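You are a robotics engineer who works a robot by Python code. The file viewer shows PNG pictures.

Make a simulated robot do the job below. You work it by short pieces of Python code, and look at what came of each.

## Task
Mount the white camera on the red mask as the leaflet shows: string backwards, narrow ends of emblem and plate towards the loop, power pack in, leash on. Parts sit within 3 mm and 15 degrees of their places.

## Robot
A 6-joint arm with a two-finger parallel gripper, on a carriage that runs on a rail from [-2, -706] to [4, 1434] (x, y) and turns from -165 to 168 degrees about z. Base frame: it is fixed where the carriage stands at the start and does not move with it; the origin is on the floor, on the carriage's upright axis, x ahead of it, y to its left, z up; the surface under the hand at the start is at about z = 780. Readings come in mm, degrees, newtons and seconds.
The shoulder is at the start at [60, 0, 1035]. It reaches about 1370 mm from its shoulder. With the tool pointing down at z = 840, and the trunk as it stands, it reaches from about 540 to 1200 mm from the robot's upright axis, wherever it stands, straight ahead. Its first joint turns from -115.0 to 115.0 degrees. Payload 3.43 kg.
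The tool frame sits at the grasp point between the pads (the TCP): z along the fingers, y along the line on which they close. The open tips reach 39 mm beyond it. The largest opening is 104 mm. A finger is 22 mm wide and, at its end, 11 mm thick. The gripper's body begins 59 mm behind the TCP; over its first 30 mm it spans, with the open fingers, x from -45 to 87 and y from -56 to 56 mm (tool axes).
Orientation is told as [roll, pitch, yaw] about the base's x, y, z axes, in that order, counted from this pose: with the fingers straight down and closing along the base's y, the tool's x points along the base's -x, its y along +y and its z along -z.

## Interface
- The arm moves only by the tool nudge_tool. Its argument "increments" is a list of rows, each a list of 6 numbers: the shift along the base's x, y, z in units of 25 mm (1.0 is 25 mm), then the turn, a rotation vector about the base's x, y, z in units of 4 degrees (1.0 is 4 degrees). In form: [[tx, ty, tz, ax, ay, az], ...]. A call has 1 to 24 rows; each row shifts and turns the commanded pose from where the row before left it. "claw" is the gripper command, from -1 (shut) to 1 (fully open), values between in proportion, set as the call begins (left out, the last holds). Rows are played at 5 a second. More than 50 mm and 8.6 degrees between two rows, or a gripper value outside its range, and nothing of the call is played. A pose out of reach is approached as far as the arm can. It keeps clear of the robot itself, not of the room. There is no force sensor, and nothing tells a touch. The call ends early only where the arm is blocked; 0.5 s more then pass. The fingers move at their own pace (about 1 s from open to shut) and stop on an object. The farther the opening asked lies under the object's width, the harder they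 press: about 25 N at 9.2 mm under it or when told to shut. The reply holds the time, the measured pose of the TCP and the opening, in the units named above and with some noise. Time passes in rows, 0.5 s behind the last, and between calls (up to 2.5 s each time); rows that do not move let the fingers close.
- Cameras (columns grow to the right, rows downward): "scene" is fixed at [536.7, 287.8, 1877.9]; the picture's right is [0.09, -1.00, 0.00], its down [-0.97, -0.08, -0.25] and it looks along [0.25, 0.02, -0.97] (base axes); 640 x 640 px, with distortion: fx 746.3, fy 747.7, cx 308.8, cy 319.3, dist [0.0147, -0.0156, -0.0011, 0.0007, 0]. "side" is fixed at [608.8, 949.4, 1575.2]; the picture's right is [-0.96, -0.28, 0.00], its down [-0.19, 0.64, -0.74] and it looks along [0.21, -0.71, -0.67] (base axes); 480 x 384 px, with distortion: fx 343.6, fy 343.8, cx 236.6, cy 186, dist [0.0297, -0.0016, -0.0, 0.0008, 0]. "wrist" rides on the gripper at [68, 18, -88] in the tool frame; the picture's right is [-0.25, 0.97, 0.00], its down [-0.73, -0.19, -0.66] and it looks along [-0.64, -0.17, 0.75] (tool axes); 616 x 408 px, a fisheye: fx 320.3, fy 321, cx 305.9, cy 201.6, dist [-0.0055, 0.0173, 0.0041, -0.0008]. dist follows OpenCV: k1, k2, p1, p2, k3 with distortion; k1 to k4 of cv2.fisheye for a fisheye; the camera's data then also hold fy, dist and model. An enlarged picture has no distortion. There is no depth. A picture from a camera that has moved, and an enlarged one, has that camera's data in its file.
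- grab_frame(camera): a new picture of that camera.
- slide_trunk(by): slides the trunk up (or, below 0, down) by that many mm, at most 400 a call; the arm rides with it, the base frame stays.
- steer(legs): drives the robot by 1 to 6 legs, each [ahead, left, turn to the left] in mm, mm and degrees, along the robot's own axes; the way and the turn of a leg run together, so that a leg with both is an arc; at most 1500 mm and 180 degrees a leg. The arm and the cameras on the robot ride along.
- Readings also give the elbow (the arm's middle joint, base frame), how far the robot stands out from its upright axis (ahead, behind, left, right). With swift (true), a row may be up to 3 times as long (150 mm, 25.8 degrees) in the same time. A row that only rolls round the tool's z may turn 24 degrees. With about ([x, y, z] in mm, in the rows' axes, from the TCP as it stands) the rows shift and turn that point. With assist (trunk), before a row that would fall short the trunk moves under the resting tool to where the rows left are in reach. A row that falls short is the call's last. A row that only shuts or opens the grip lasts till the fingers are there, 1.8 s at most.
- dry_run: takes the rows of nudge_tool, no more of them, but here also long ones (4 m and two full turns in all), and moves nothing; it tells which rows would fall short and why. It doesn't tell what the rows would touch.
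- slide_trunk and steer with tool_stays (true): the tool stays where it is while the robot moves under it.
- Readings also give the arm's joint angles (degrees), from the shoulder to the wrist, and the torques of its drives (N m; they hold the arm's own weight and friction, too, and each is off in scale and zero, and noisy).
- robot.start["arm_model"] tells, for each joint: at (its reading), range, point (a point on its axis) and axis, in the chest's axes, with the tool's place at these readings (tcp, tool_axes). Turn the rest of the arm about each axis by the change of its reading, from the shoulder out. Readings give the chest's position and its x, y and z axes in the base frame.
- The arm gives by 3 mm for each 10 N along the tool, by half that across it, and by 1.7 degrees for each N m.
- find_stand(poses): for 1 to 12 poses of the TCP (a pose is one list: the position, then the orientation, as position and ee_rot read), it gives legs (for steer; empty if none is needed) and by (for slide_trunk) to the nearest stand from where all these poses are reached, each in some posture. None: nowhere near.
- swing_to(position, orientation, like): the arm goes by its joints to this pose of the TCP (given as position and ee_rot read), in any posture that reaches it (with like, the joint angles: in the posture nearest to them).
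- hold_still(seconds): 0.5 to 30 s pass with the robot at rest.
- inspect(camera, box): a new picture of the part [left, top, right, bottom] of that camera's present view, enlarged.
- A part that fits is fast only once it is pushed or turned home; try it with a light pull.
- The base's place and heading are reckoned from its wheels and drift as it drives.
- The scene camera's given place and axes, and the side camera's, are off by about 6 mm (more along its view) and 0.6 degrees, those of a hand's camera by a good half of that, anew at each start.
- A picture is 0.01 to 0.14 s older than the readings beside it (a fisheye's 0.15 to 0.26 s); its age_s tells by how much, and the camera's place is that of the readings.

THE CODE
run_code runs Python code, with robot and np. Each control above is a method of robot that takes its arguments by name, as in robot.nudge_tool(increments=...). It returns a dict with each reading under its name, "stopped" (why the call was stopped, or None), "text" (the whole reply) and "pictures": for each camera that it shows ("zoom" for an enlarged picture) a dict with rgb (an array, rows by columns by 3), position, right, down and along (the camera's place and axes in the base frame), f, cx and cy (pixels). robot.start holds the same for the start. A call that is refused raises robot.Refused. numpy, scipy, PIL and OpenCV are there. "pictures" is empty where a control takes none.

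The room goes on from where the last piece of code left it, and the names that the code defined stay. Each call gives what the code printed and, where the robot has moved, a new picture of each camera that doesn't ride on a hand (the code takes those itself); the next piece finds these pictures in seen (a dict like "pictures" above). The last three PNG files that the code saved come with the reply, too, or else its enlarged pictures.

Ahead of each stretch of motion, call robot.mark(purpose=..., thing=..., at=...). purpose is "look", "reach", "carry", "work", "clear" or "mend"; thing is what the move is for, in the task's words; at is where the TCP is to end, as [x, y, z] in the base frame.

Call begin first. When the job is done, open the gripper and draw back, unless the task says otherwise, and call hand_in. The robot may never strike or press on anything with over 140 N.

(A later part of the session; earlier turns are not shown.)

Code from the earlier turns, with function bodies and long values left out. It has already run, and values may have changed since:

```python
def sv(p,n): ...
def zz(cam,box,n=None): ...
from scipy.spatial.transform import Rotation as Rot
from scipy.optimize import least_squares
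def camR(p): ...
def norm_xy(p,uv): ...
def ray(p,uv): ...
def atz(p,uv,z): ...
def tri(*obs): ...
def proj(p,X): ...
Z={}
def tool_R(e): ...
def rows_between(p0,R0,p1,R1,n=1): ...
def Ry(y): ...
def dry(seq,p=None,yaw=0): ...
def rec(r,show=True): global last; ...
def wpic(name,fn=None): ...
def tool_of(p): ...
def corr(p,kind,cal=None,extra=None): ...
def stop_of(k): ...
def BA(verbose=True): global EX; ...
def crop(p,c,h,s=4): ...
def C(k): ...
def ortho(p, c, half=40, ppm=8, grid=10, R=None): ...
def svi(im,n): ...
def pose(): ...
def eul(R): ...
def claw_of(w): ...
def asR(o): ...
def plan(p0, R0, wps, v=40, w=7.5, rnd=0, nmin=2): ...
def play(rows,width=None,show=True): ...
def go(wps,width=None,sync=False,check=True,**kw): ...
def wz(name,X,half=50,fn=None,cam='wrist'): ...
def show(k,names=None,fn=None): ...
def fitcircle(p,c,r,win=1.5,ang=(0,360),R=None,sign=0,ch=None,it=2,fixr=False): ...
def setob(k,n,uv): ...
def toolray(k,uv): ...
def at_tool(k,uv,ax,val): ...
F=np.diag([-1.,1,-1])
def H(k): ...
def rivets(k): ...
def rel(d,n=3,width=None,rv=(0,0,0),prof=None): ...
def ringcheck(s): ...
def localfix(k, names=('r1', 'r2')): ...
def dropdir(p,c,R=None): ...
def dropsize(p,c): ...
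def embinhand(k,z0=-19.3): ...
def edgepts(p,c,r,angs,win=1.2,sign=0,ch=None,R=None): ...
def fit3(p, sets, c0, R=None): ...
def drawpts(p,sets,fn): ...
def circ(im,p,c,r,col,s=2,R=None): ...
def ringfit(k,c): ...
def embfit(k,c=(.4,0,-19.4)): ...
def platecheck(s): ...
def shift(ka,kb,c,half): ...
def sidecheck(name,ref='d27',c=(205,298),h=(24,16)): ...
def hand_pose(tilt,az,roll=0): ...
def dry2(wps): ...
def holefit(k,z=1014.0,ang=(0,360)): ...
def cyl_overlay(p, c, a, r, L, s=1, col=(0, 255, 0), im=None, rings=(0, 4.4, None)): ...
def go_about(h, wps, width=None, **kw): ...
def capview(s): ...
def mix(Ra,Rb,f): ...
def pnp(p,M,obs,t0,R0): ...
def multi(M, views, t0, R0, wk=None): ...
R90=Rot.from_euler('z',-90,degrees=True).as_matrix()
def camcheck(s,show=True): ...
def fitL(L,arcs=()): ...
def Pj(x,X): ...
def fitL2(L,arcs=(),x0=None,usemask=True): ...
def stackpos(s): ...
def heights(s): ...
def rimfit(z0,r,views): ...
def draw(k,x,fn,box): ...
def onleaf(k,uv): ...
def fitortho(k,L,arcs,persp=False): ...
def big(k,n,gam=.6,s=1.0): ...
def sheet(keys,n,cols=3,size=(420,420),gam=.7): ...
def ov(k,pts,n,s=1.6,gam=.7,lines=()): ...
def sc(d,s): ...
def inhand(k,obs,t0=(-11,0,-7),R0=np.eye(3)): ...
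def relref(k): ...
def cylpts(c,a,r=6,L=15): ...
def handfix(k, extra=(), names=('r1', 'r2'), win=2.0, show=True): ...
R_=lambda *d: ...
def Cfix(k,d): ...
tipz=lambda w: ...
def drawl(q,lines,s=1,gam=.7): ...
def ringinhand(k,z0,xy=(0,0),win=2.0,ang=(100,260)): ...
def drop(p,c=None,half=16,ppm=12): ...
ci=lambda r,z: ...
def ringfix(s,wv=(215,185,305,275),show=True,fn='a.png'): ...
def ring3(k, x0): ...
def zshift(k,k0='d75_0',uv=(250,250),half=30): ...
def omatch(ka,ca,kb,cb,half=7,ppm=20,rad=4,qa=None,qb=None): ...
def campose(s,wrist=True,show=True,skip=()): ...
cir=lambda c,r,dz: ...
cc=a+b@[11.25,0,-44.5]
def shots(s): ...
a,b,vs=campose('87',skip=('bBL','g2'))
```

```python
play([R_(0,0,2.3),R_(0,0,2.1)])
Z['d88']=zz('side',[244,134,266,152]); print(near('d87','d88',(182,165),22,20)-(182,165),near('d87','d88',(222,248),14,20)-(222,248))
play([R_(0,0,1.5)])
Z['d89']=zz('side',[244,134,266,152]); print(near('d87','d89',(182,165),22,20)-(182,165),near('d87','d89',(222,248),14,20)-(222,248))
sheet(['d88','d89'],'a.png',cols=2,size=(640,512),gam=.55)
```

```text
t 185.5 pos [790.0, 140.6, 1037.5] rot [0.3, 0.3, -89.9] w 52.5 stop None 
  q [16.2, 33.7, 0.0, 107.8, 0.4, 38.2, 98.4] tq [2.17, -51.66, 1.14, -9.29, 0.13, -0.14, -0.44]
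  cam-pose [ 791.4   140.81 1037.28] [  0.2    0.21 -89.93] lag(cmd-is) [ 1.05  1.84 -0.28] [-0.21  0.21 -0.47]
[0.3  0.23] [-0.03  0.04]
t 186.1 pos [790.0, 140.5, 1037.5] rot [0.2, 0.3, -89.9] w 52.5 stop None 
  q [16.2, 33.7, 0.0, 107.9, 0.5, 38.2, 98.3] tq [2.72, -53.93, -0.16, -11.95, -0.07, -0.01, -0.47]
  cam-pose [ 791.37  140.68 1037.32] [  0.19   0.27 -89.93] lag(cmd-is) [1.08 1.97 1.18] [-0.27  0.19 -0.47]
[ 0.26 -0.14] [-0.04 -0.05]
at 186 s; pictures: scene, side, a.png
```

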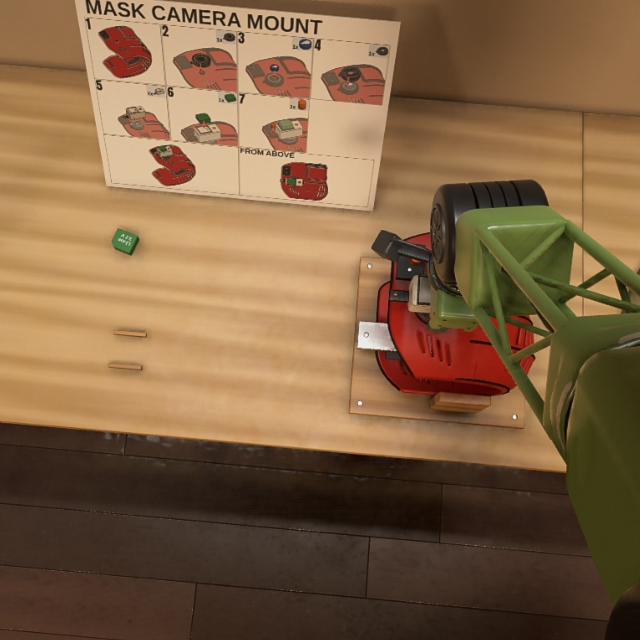

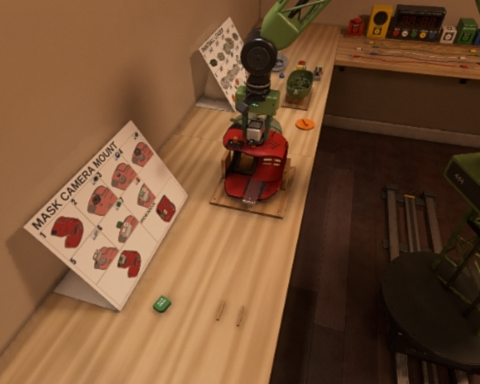

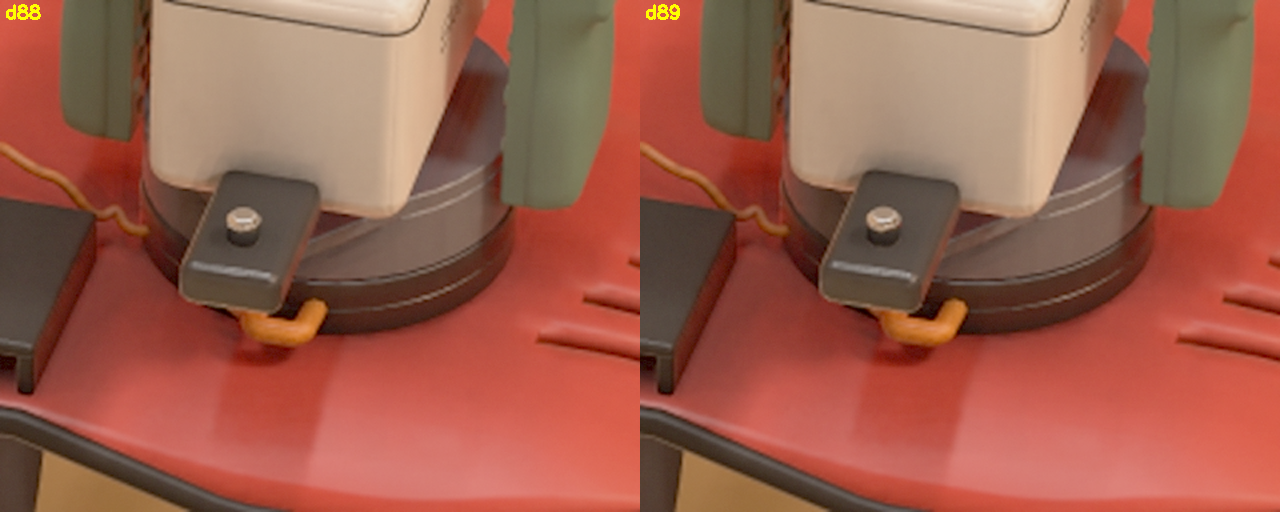

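```python
play([R_(0,0,1.3)])
Z['d90']=zz('side',[244,134,266,152]); print(near('d87','d90',(182,165),22,20)-(182,165),near('d87','d90',(222,248),14,20)-(222,248))
```

```text
t 186.6 pos [790.0, 140.6, 1037.5] rot [0.2, 0.3, -89.9] w 52.5 stop None 
  q [16.2, 33.7, 0.0, 107.8, 0.4, 38.2, 98.4] tq [2.06, -59.19, 0.19, -13.77, -0.04, -0.11, -0.33]
  cam-pose [ 791.41  140.79 1037.41] [  0.15   0.2  -89.93] lag(cmd-is) [1.04 1.86 2.39] [-0.2   0.15 -0.47]
[0.2  0.23] [-0.03  0.02]
at 187 s; pictures: scene, side, 795_zoom.png
```

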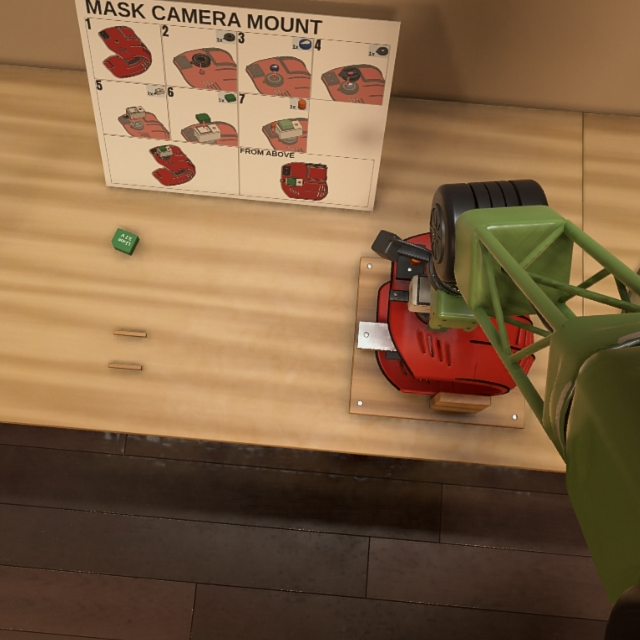

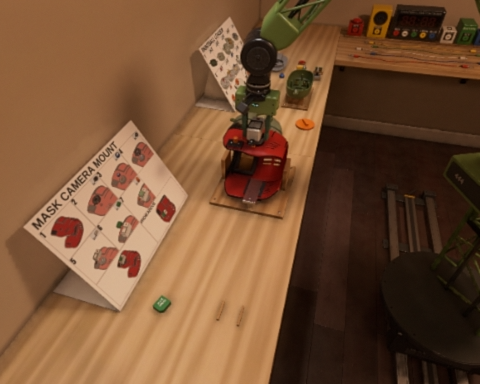

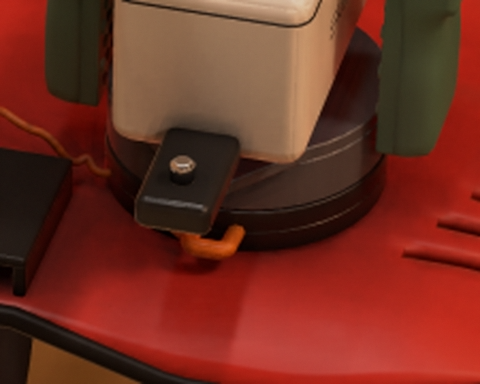

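```python
play([R_(0,0,-2.5)])
robot.mark(purpose='clear',thing='plate with white camera',at=[790.3,141.5,1105])
play([R_(0,0,0)],width=62)
Z['d91']=zz('side',[244,134,266,152]); print(near('d87','d91',(182,165),22,20)-(182,165),near('d87','d91',(222,248),14,20)-(222,248))
play([R_(0,0,10),R_(0,0,22),R_(0,0,24),R_(0,3,14)])
shots('92'); a,b,vs=campose('92',False,skip=('bBL','g2')); sheet(['s92','d92b','w92'],'a.png',cols=3,size=(616,616))
```

```text
t 187.0 pos [790.0, 140.6, 1037.5] rot [0.2, 0.3, -89.9] w 52.5 stop None 
  q [16.2, 33.7, 0.0, 107.8, 0.3, 38.2, 98.4] tq [1.95, -55.05, 0.13, -11.41, 0.15, -0.34, -0.42]
  cam-pose [ 791.37  140.78 1037.31] [  0.19   0.2  -89.93] lag(cmd-is) [ 1.08  1.87 -0.01] [-0.2   0.19 -0.47]
t 187.7 pos [790.1, 140.6, 1037.8] rot [0.2, 0.2, -90.3] w 62.0 stop None 
  q [16.2, 33.7, 0.0, 107.8, 0.3, 38.2, 98.8] tq [1.97, -52.59, 1.09, -10.17, 0.15, 0.04, -0.35]
  cam-pose [ 788.89  140.87 1037.21] [  0.19   0.11 -90.33] lag(cmd-is) [3.56 1.78 0.09] [-0.11  0.19 -0.07]
[0.33 0.46] [-0.06  0.05]
t 189.0 pos [788.9, 144.2, 1106.3] rot [0.3, 0.2, -90.3] w 62.0 stop None 
  q [15.9, 29.8, 0.0, 104.7, 0.3, 45.2, 99.1] tq [2.38, -50.16, 0.31, -11.18, 0.2, -0.01, -0.49]
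  cam-pose [ 790.26  143.87 1107.25] [  0.23   0.06 -90.24] lag(cmd-is) [2.19 1.78 0.05] [-0.06  0.23 -0.16]
fixed: axis top [ 790.03  142.8  1058.17] plate [ 790.27  142.97 1006.17] rot [ 0.19 -0.27  0.27] 0.4 pin [ 789.92  194.6  1028.49]
at 189 s; pictures: scene, side, a.png
```

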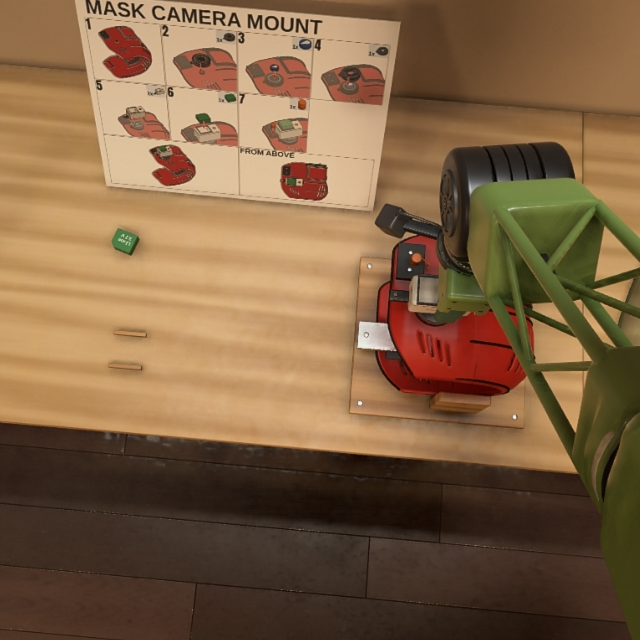

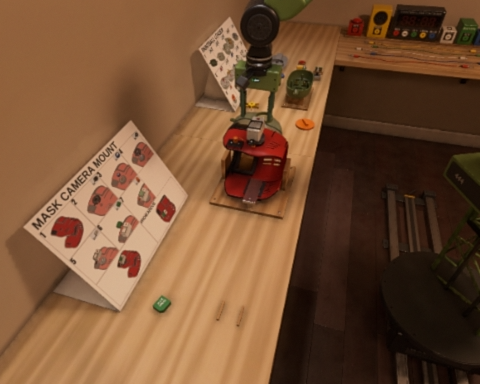

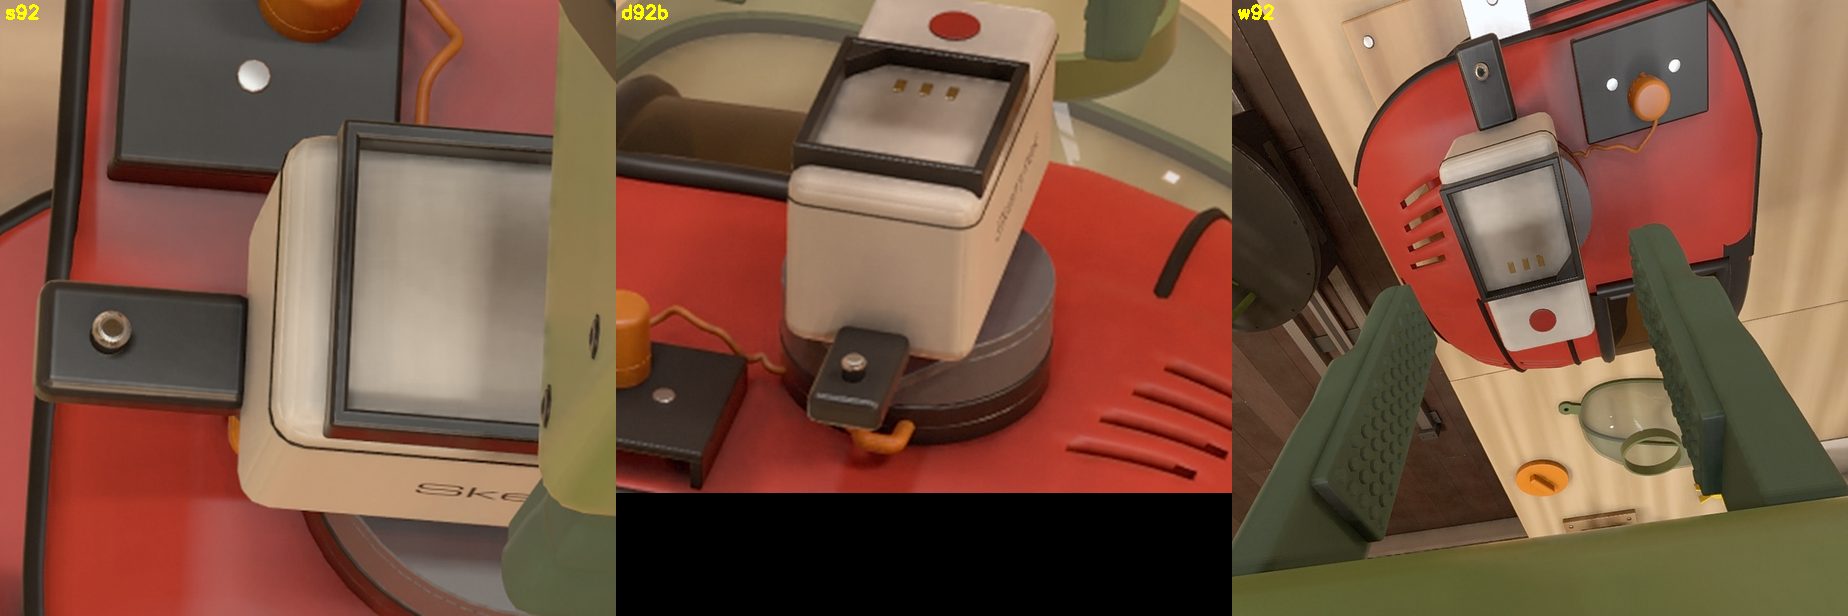

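```python
CAMREF=(a,b)
robot.mark(purpose='reach',thing='power pack',at=[909.2,589.9,813.5])
go([([830,330,1090],Ry(-35)),([905,575,900],Ry(60)),([910.7,591.6,860],Ry(72)),([910.7,591.6,832],Ry(72))],width=42,v=34,w=8,rnd=.7)
Z['w93']=zz('wrist',[230,60,390,220]); Z['d93']=zz('side',[140,280,184,324]); Z['s93']=zz('scene',[385,262,465,342])
sheet(['w93','d93','s93'],'a.png',cols=3,size=(616,616))
```

```text
23 rows
t 194.0 pos [908.8, 588.8, 831.4] rot [0.4, 0.3, 72.0] w 41.8 stop None 
  q [-8.4, 63.6, 0.0, 65.4, 0.2, 51.4, -38.8] tq [2.07, -75.02, 1.34, -12.21, 0.09, -0.08, -0.33]
  cam-pose [907.06 589.95 831.4 ] [ 0.4   0.32 72.03] lag(cmd-is) [3.64 1.65 0.6 ] [ 0.18 -0.47 -0.03]
at 194 s; pictures: scene, side, a.png
```

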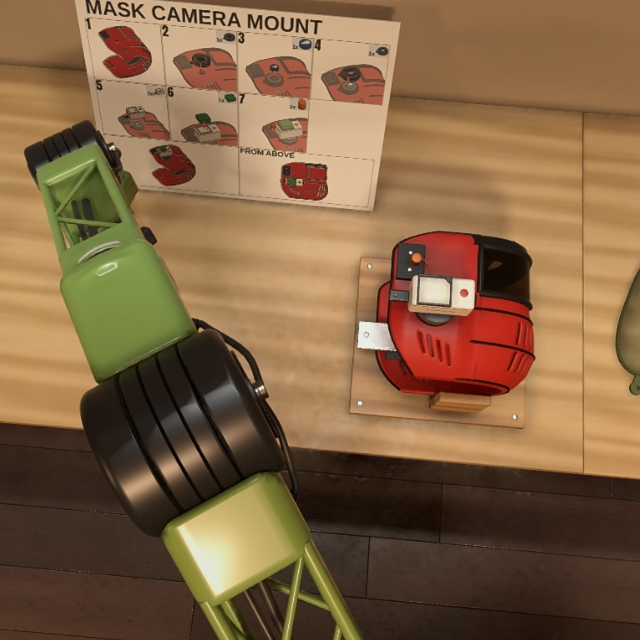

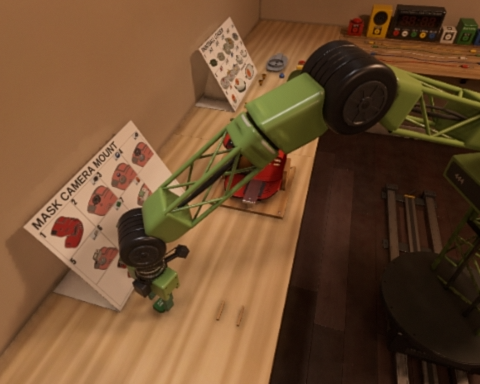

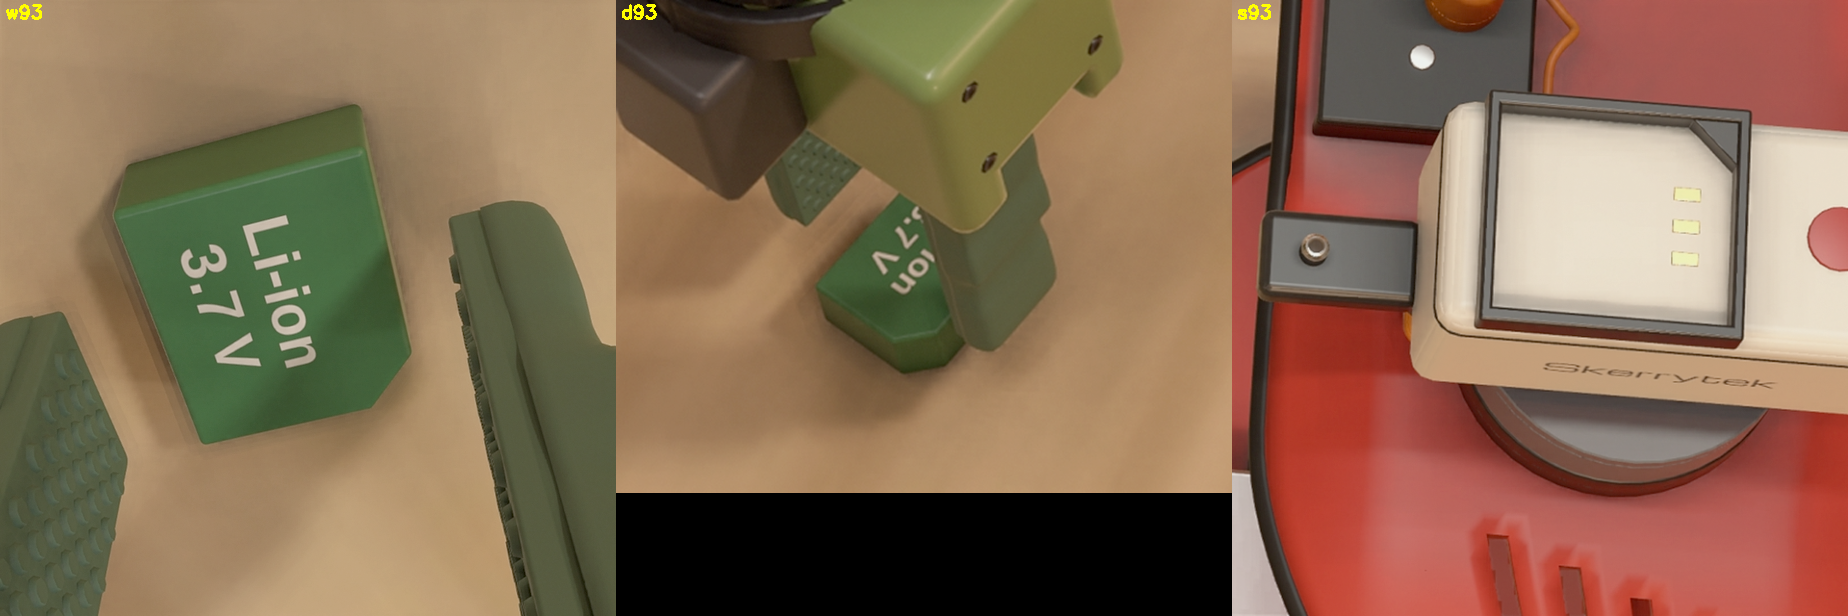

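```python
MP={'A':np.array([16.6,-14.55,0]),'B':np.array([-16.6,-14.55,0]),'C':np.array([-16.6,14.55,0]),'D':np.array([10.1,14.55,0]),'E':np.array([16.6,8.05,0]),'Bb':np.array([-16.6,-14.55,-14.8]),'Cb':np.array([-16.6,14.55,-14.8]),'Ab':np.array([16.6,-14.55,-14.8]),'Db':np.array([10.1,14.55,-14.8])}
ob={'B':(113,215),'Bb':(127,163),'C':(365,149),'Cb':(359,103),'A':(203,445),'D':(412,353),'E':(374,407)}
a,b,e=pnp(H('w93'),MP,ob,(0,0,-35),np.eye(3)); print(a,Rot.from_matrix(b).as_euler('xyz',degrees=True),e)
for z in(-35,-36,-37): print(z,{n:atz(H('w93'),uv,z if len(n)==1 else z-14.8)[:2].round(1) for n,uv in ob.items()})
Z['s93b']=zz('scene',[412,268,458,314]); svi((255*(ortho(C('s93b'),[790.05,153.7,1058.17],22,22,0)/255.)**.6).astype(np.uint8),'a.png')
```

```text
[  0.04   0.14 -36.47] [-0.54  0.22  0.31] 2.4
-35 {'B': array([-17. , -14.3]), 'Bb': array([-17. , -14.4]), 'C': array([-17.2,  14.7]), 'Cb': array([-16.9,  14.6]), 'A': array([ 15.7, -14.1]), 'D': array([ 8.9, 14.9]), 'E': array([15.5,  8.7])}
-36 {'B': array([-16.6, -14.5]), 'Bb': array([-16.7, -14.6]), 'C': array([-16.8,  14.6]), 'Cb': array([-16.6,  14.5]), 'A': array([ 16.3, -14.4]), 'D': array([ 9.5, 14.8]), 'E': array([16.1,  8.6])}
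-37 {'B': array([-16.2, -14.8]), 'Bb': array([-16.3, -14.9]), 'C': array([-16.4,  14.6]), 'Cb': array([-16.2,  14.5]), 'A': array([ 17. , -14.6]), 'D': array([10.1, 14.8]), 'E': array([16.8,  8.6])}
at 194 s; pictures: a.png
```

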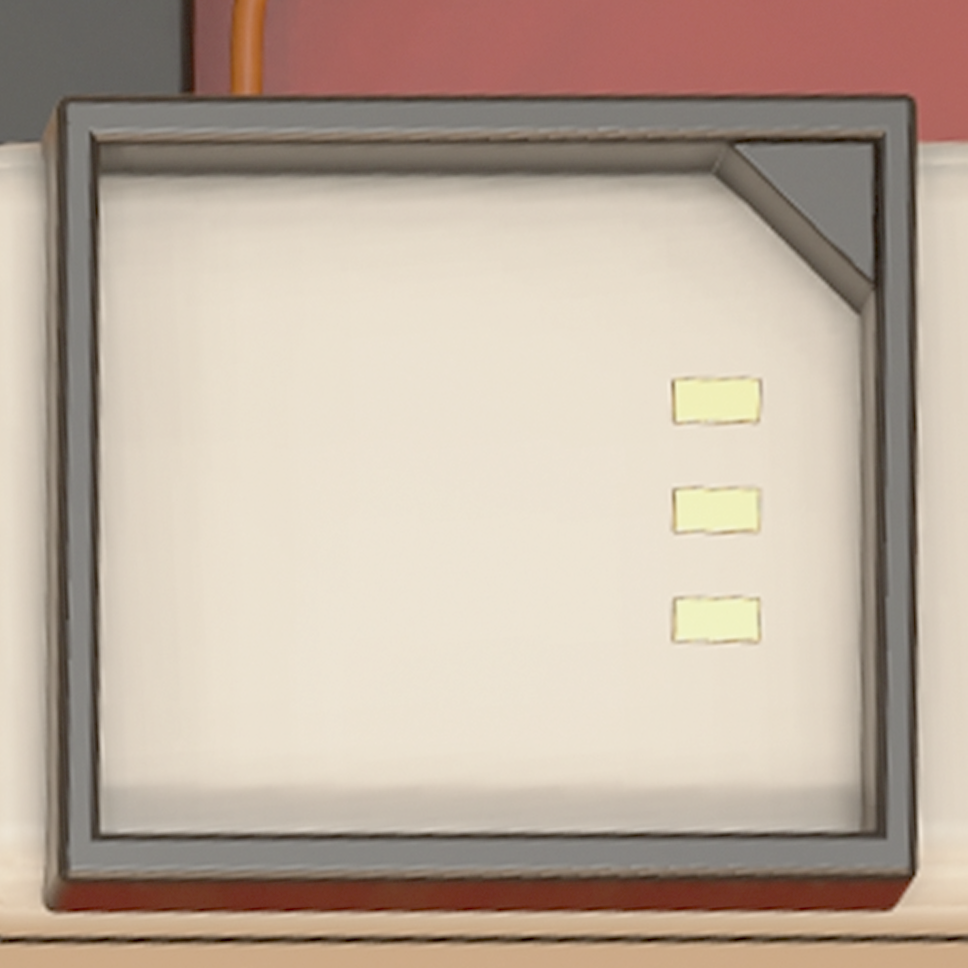

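```python
play([R_(0,0,-6),R_(0,0,-8),R_(0,0,-4.2)])
play([R_(0,0,0)],width=0)
Z['w94']=zz('wrist',[220,80,400,260]); big('w94','a.png',s=1.6)
```

```text
t 194.9 pos [909.4, 589.2, 813.2] rot [0.4, 0.3, 72.0] w 41.8 stop None 
  q [-8.4, 64.6, 0.0, 65.5, 0.2, 50.4, -38.8] tq [2.12, -76.57, 1.0, -12.6, 0.17, -0.19, -0.28]
  cam-pose [909.61 589.8  814.67] [ 0.37  0.18 71.99] lag(cmd-is) [ 1.09  1.8  -0.87] [ 0.06 -0.4   0.01]
t 195.4 pos [909.4, 589.2, 813.3] rot [0.4, 0.3, 72.0] w 30.1 stop None 
  q [-8.4, 64.6, 0.0, 65.5, 0.2, 50.4, -38.8] tq [1.69, -75.28, 0.85, -12.57, 0.16, -0.12, -0.23]
  cam-pose [909.62 589.81 814.68] [ 0.35  0.17 71.99] lag(cmd-is) [ 1.08  1.79 -0.88] [ 0.06 -0.39  0.01]
at 195 s; pictures: scene, side, a.png
```

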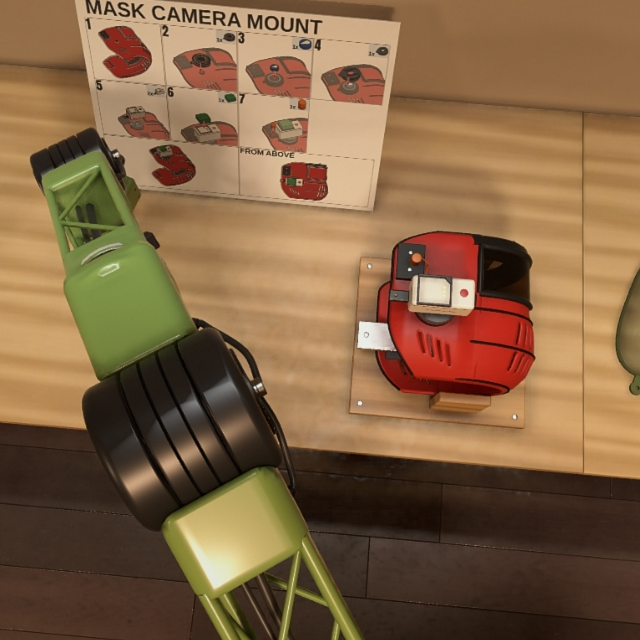

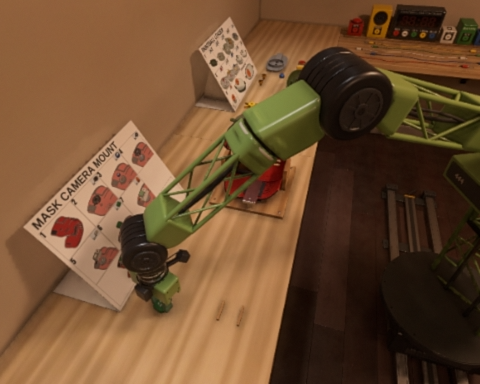

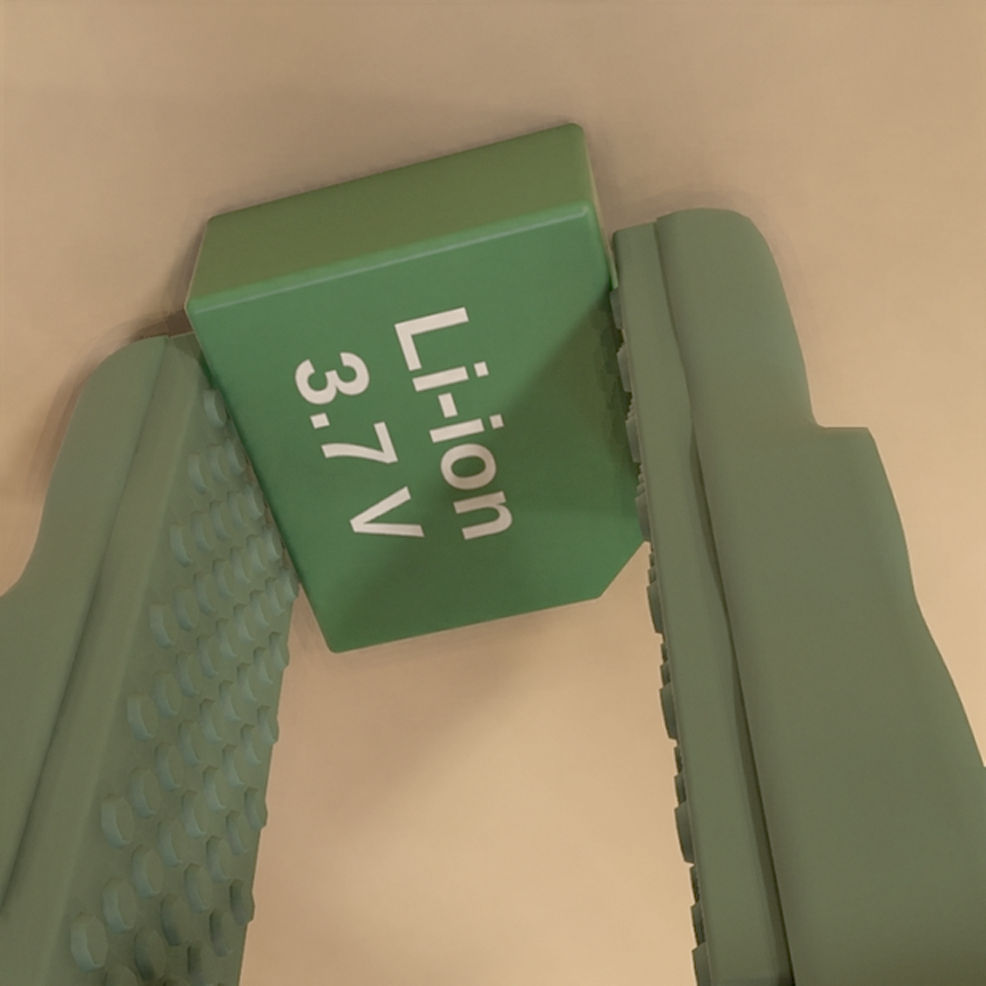

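```python
MP={n:v*[1,1.015,1] for n,v in MP.items()}
ob94=sc({'B':(185,305),'Bb':(207,218),'C':(589,203),'Cb':(581,121),'A':(332,655),'E':(602,597),'D':(648,538)},1.6)
a,b,e=pnp(H('w94'),MP,ob94,(0,0,-18),np.eye(3)); print(a,Rot.from_matrix(b).as_euler('xyz',degrees=True),e,'bottom',a+b@[0,0,-14.8]); PH=(a,b)
robot.mark(purpose='carry',thing='power pack',at=[789.9,153.5,1095])
Rq=Ry(-90.3)
go([([905,580,890],Ry(65)),([830,360,1090],Ry(-25)),([791.8,190,1122],Ry(-82)),([791.8,155,1112],Rq),([791.8,155,1096],Rq)],v=34,w=8,rnd=.6)
Z['s95']=zz('scene',[385,262,445,322]); Z['d95']=zz('side',[244,114,270,136]); Z['w95']=zz('wrist',[220,80,400,260]); Z['w95b']=zz('wrist',[220,10,400,190]); Z['w95_riv']=zz('wrist',[340,0,450,70])
sheet(['s95','d95','w95b','w95_riv'],'a.png',cols=2,size=(640,640))
```

```text
[  0.72  -0.18 -19.02] [ 0.78 -1.22  0.29] 9.4 bottom [  1.03   0.03 -33.82]
24 rows
t 200.7 pos [788.4, 152.6, 1095.5] rot [0.3, 0.2, -90.0] w 30.1 stop None 
  q [15.2, 30.4, 0.0, 105.2, 0.3, 44.0, 99.6] tq [2.25, -49.89, 0.58, -12.28, 0.04, -0.11, -0.43]
  cam-pose [ 788.15  154.19 1097.15] [  0.23   0.24 -90.08] lag(cmd-is) [ 3.65  0.81 -1.15] [-0.24  0.23 -0.22]
at 201 s; pictures: scene, side, a.png
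```

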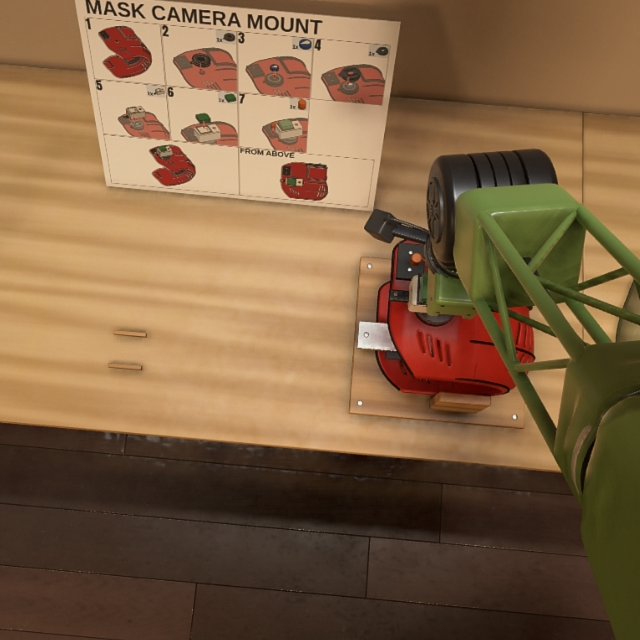

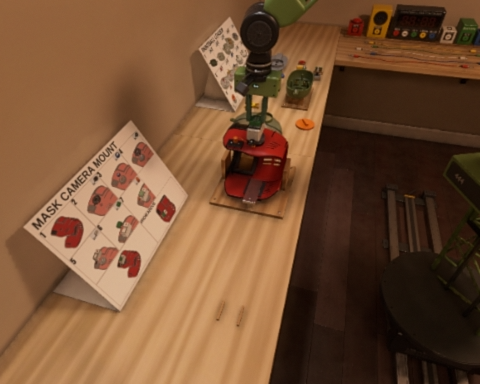

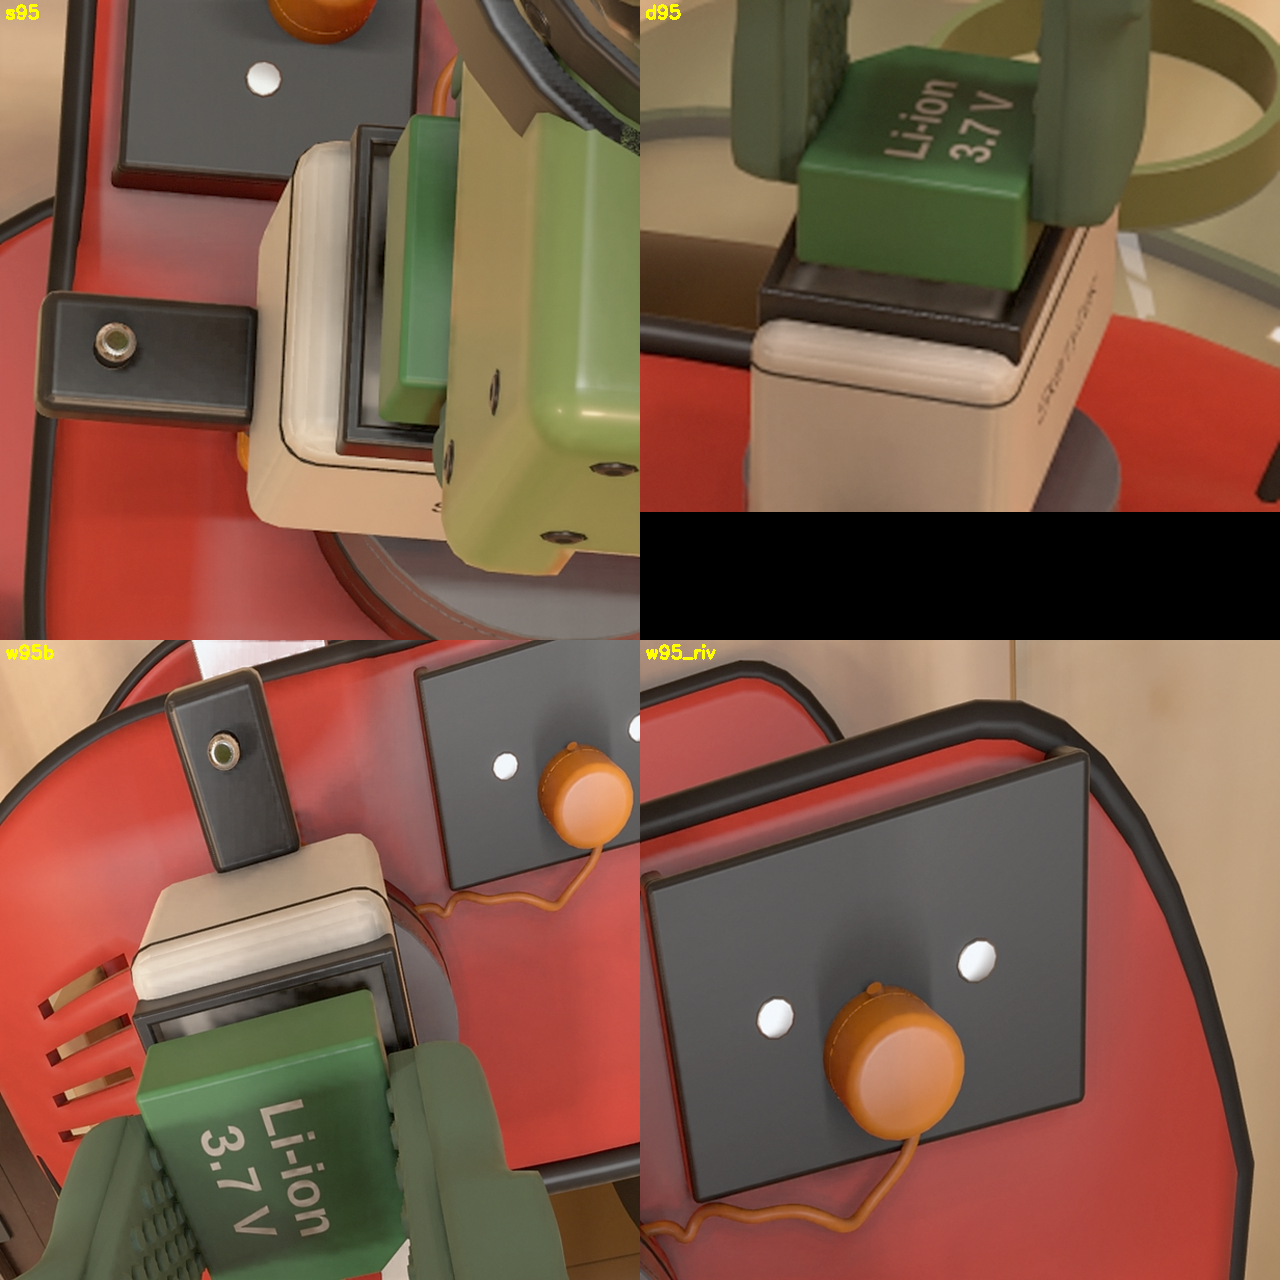

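```python
ob94.pop('D',None)
a,b,e=pnp(H('w94'),MP,ob94,(0,0,-18),np.eye(3)); print(a,Rot.from_matrix(b).as_euler('xyz',degrees=True),e,'bottom',a+b@[0,0,-14.8]); PH=(a,b)
VS=[('s95',{'C':(410,114),'B':(394,386),'Bb':(378,420),'Cb':(391,150)},1.5),
    ('d95',{n:((u-640)*.75,v*.75) for n,(u,v) in {'C':(799,163),'B':(1030,194),'Cb':(797,257),'Bb':(1021,291),'E':(908,44),'D':(853,60)}.items()},1.5)]
print('slip',near('w94','w95',(270,200),25,20)-(270,200))
a,b,c,e=multi(MP,VS,[790,153,1077],R90); print('fixed',a,'bottom',a+b@[0,0,-14.8],Rot.from_matrix(b@R90.T).as_rotvec(degrees=True),e)
a,b,c,e=multi(MP,VS+[('w95',ob94,1.5)],[790,153,1077],R90,wk='w95_riv'); print('all',a,'bottom',a+b@[0,0,-14.8],Rot.from_matrix(b@R90.T).as_rotvec(degrees=True),e,c)
T=handfix('w95_riv'); t,R=pose(); print('via hand',T+R@F@(PH[0]+PH[1]@[0,0,-14.8]),Rot.from_matrix(R@F@PH[1]@R90.T).as_rotvec(degrees=True))
BAY=np.array([789.9,153.55,1058.17])
rect=lambda c,hx,hy,Rr=R90: np.array([c+Rr@[x,y,0] for x,y in((hx,hy),(hx,-hy),(-hx,-hy),(-hx,hy),(hx,hy))])
L=[rect(BAY,17.55,15.7),rect(a+b@[0,0,-14.8],16.6,14.8,b),rect(a,16.6,14.8,b)]
ims=[drawl(C('s95'),L,1),drawl(C('d95'),L,4/3),drawl(Cfix('w95b',c),L,640/616)]
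svi(np.hstack([np.pad(i,((0,640-i.shape[0]),(0,0),(0,0))) for i in ims]),'a.png')
```

```text
[  0.66   0.16 -19.21] [-0.41 -0.83  0.63] 1.8 bottom [  0.88   0.06 -34.01]
slip [-0.93  0.34]
fixed [ 788.16  153.36 1077.05] bottom [ 788.42  153.46 1062.25] [ 0.4  -0.98  0.63] 4.0
all [ 788.36  153.46 1077.24] bottom [ 788.4   153.32 1062.44] [-0.54 -0.16  0.47] 3.9 [0.24 0.3  0.18]
  r1 [-0.47 -0.22  0.  ] 1.91 0.05
  r2 [-0.65 -0.21  0.  ] 1.9 0.0
  fix [ 0.69  0.05 -0.75 -0.   -0.   -0.  ] res 0.4 TCP [ 788.84  154.23 1096.39] lag [ 2.96  0.77 -0.39]
via hand [ 789.04  153.49 1062.38] [-0.6   0.18  0.54]
at 201 s; pictures: a.png
```

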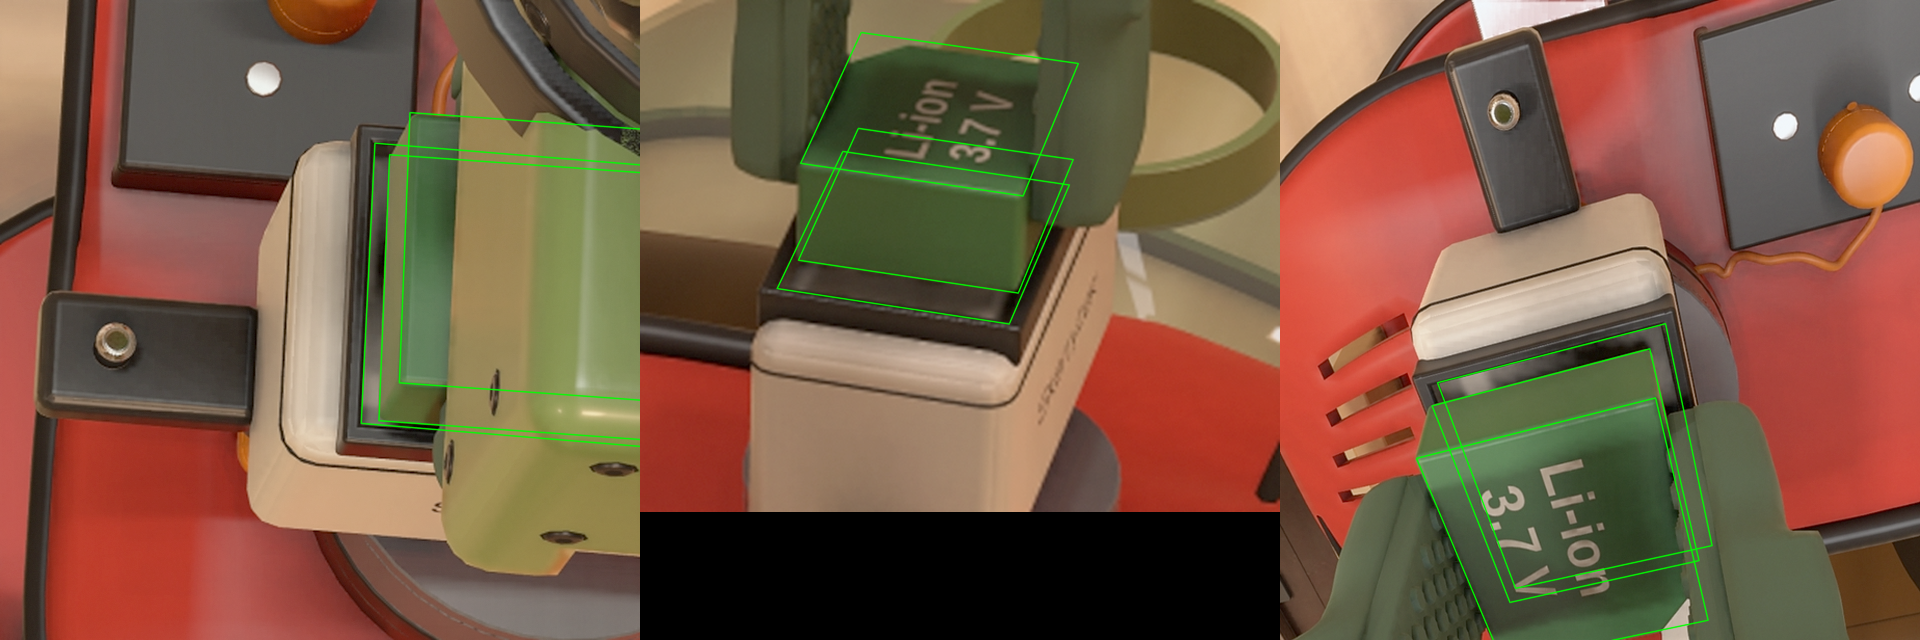

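```python
robot.mark(purpose='carry',thing='power pack',at=[789.9,154.3,1088])
play([[.7/25,.1/25,-1.6/25,0,0,-.2/4],R_(.45,0,-1.2)])
def packpose(s,show=True):
    Z['s'+s]=zz('scene',[385,262,445,322]); Z['d'+s]=zz('side',[244,114,270,136]); Z['w'+s]=zz('wrist',[220,80,400,260]); Z['w'+s+'b']=zz('wrist',[220,10,400,190]); Z['w'+s+'_riv']=zz('wrist',[340,0,450,70])
    us=np.array([399.,384]); ud=np.array([210.,100]); X0=atz(C('s95'),us,1077.2); Y0=atz(C('d95'),ud,1077.2)
    vs_=near('s95','s'+s,us,12,40); vd=near('d95','d'+s,ud,28,50)
    def f(d): return np.r_[(proj(C('s95'),X0+d)[0]-vs_),(proj(C('d95'),Y0+d)[0]-vd)]
    r=least_squares(f,np.zeros(3)); 
    # the bay as the wrist camera sees it
    p1=near('w95b','w'+s+'b',np.array([215.6,107]),16,40); p2=near('w95b','w'+s+'b',np.array([376.,293]),12,40)
    if show: print('pack moved',r.x,'res',np.abs(r.fun).max().round(1),'bottom',np.array([788.5,153.35,1062.4])+r.x,'slip',near('w95','w'+s,(270,200),25,20)-(270,200))
    return r.x
def stackchk(s):
    Z['dk'+s]=zz('side',[244,134,266,152]); Z['sk'+s]=zz('scene',[385,262,445,322])
    print('stack: side pin',near('d92','dk'+s,(182,165),22,20)-(182,165),'loop',near('d92','dk'+s,(222,248),14,20)-(222,248),'scene pin',near('s92','sk'+s,(115,343),24,20)-(115,343))
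packpose('96'); stackchk('96'); sheet(['s96','d96','w96b'],'a.png',cols=3,size=(616,616))
```

```text
t 201.5 pos [790.7, 154.3, 1093.7] rot [0.4, 0.4, -90.0] w 30.1 stop None 
  q [15.2, 30.7, 0.0, 105.1, 0.3, 43.8, 99.6] tq [1.61, -50.49, 0.34, -10.87, 0.19, -0.19, -0.43]
  cam-pose [ 790.04  154.15 1093.51] [  0.29   0.17 -90.  ] lag(cmd-is) [ 2.91  0.95 -0.31] [-0.16  0.29 -0.5 ]
pack moved [ 2.07  0.94 -2.65] res 0.1 bottom [ 790.57  154.29 1059.75] slip [0.02 0.01]
stack: side pin [0.01 0.02] loop [-0.1  -0.01] scene pin [-0.01  0.03]
at 201 s; pictures: scene, side, a.png
```

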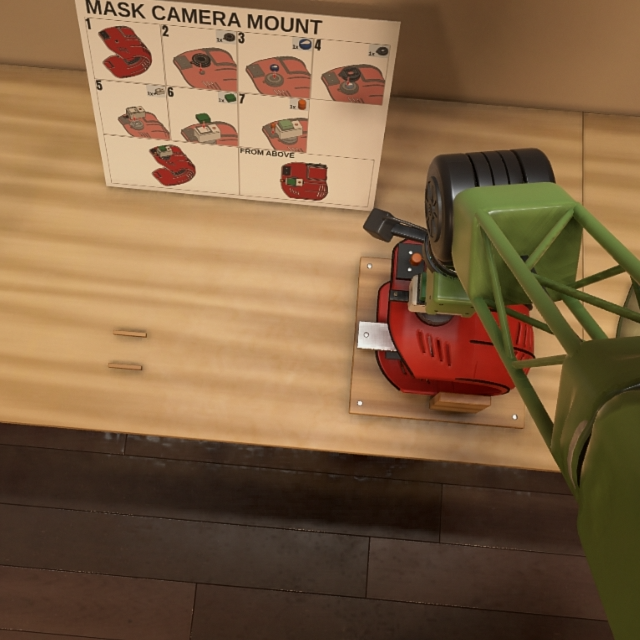

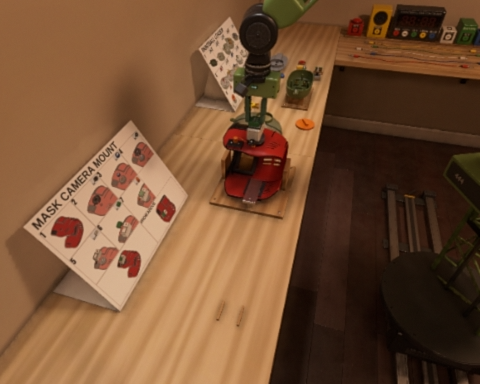

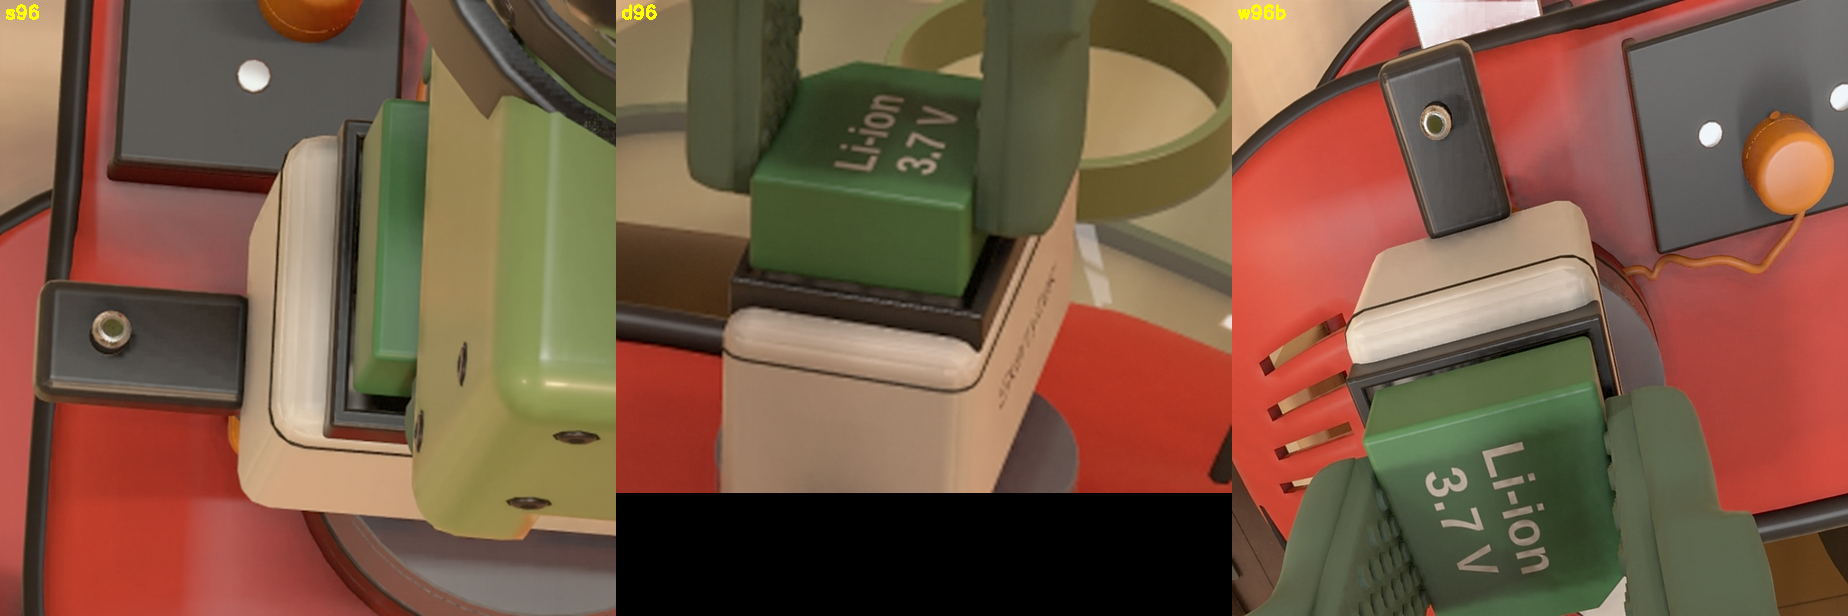

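```python
play([R_(-.5,-.55,-.3),R_(0,0,-.7)])
packpose('97'); stackchk('97')
```

```text
t 201.9 pos [790.5, 152.9, 1092.7] rot [0.4, 0.4, -90.0] w 30.1 stop None 
  q [15.3, 30.7, 0.0, 105.1, 0.3, 43.8, 99.5] tq [1.82, -50.6, 0.2, -11.07, 0.16, -0.13, -0.38]
  cam-pose [ 790.49  152.54 1092.35] [  0.28   0.22 -90.02] lag(cmd-is) [ 1.96  2.01 -0.15] [-0.22  0.28 -0.48]
pack moved [ 2.    0.17 -2.33] res 0.1 bottom [ 790.5   153.52 1060.07] slip [ 0.03 -0.  ]
stack: side pin [0.   0.02] loop [-0.1  0. ] scene pin [-0.01  0.02]
at 202 s; pictures: scene, side, 850_zoom.png, 851_zoom.png, 852_zoom.png
```

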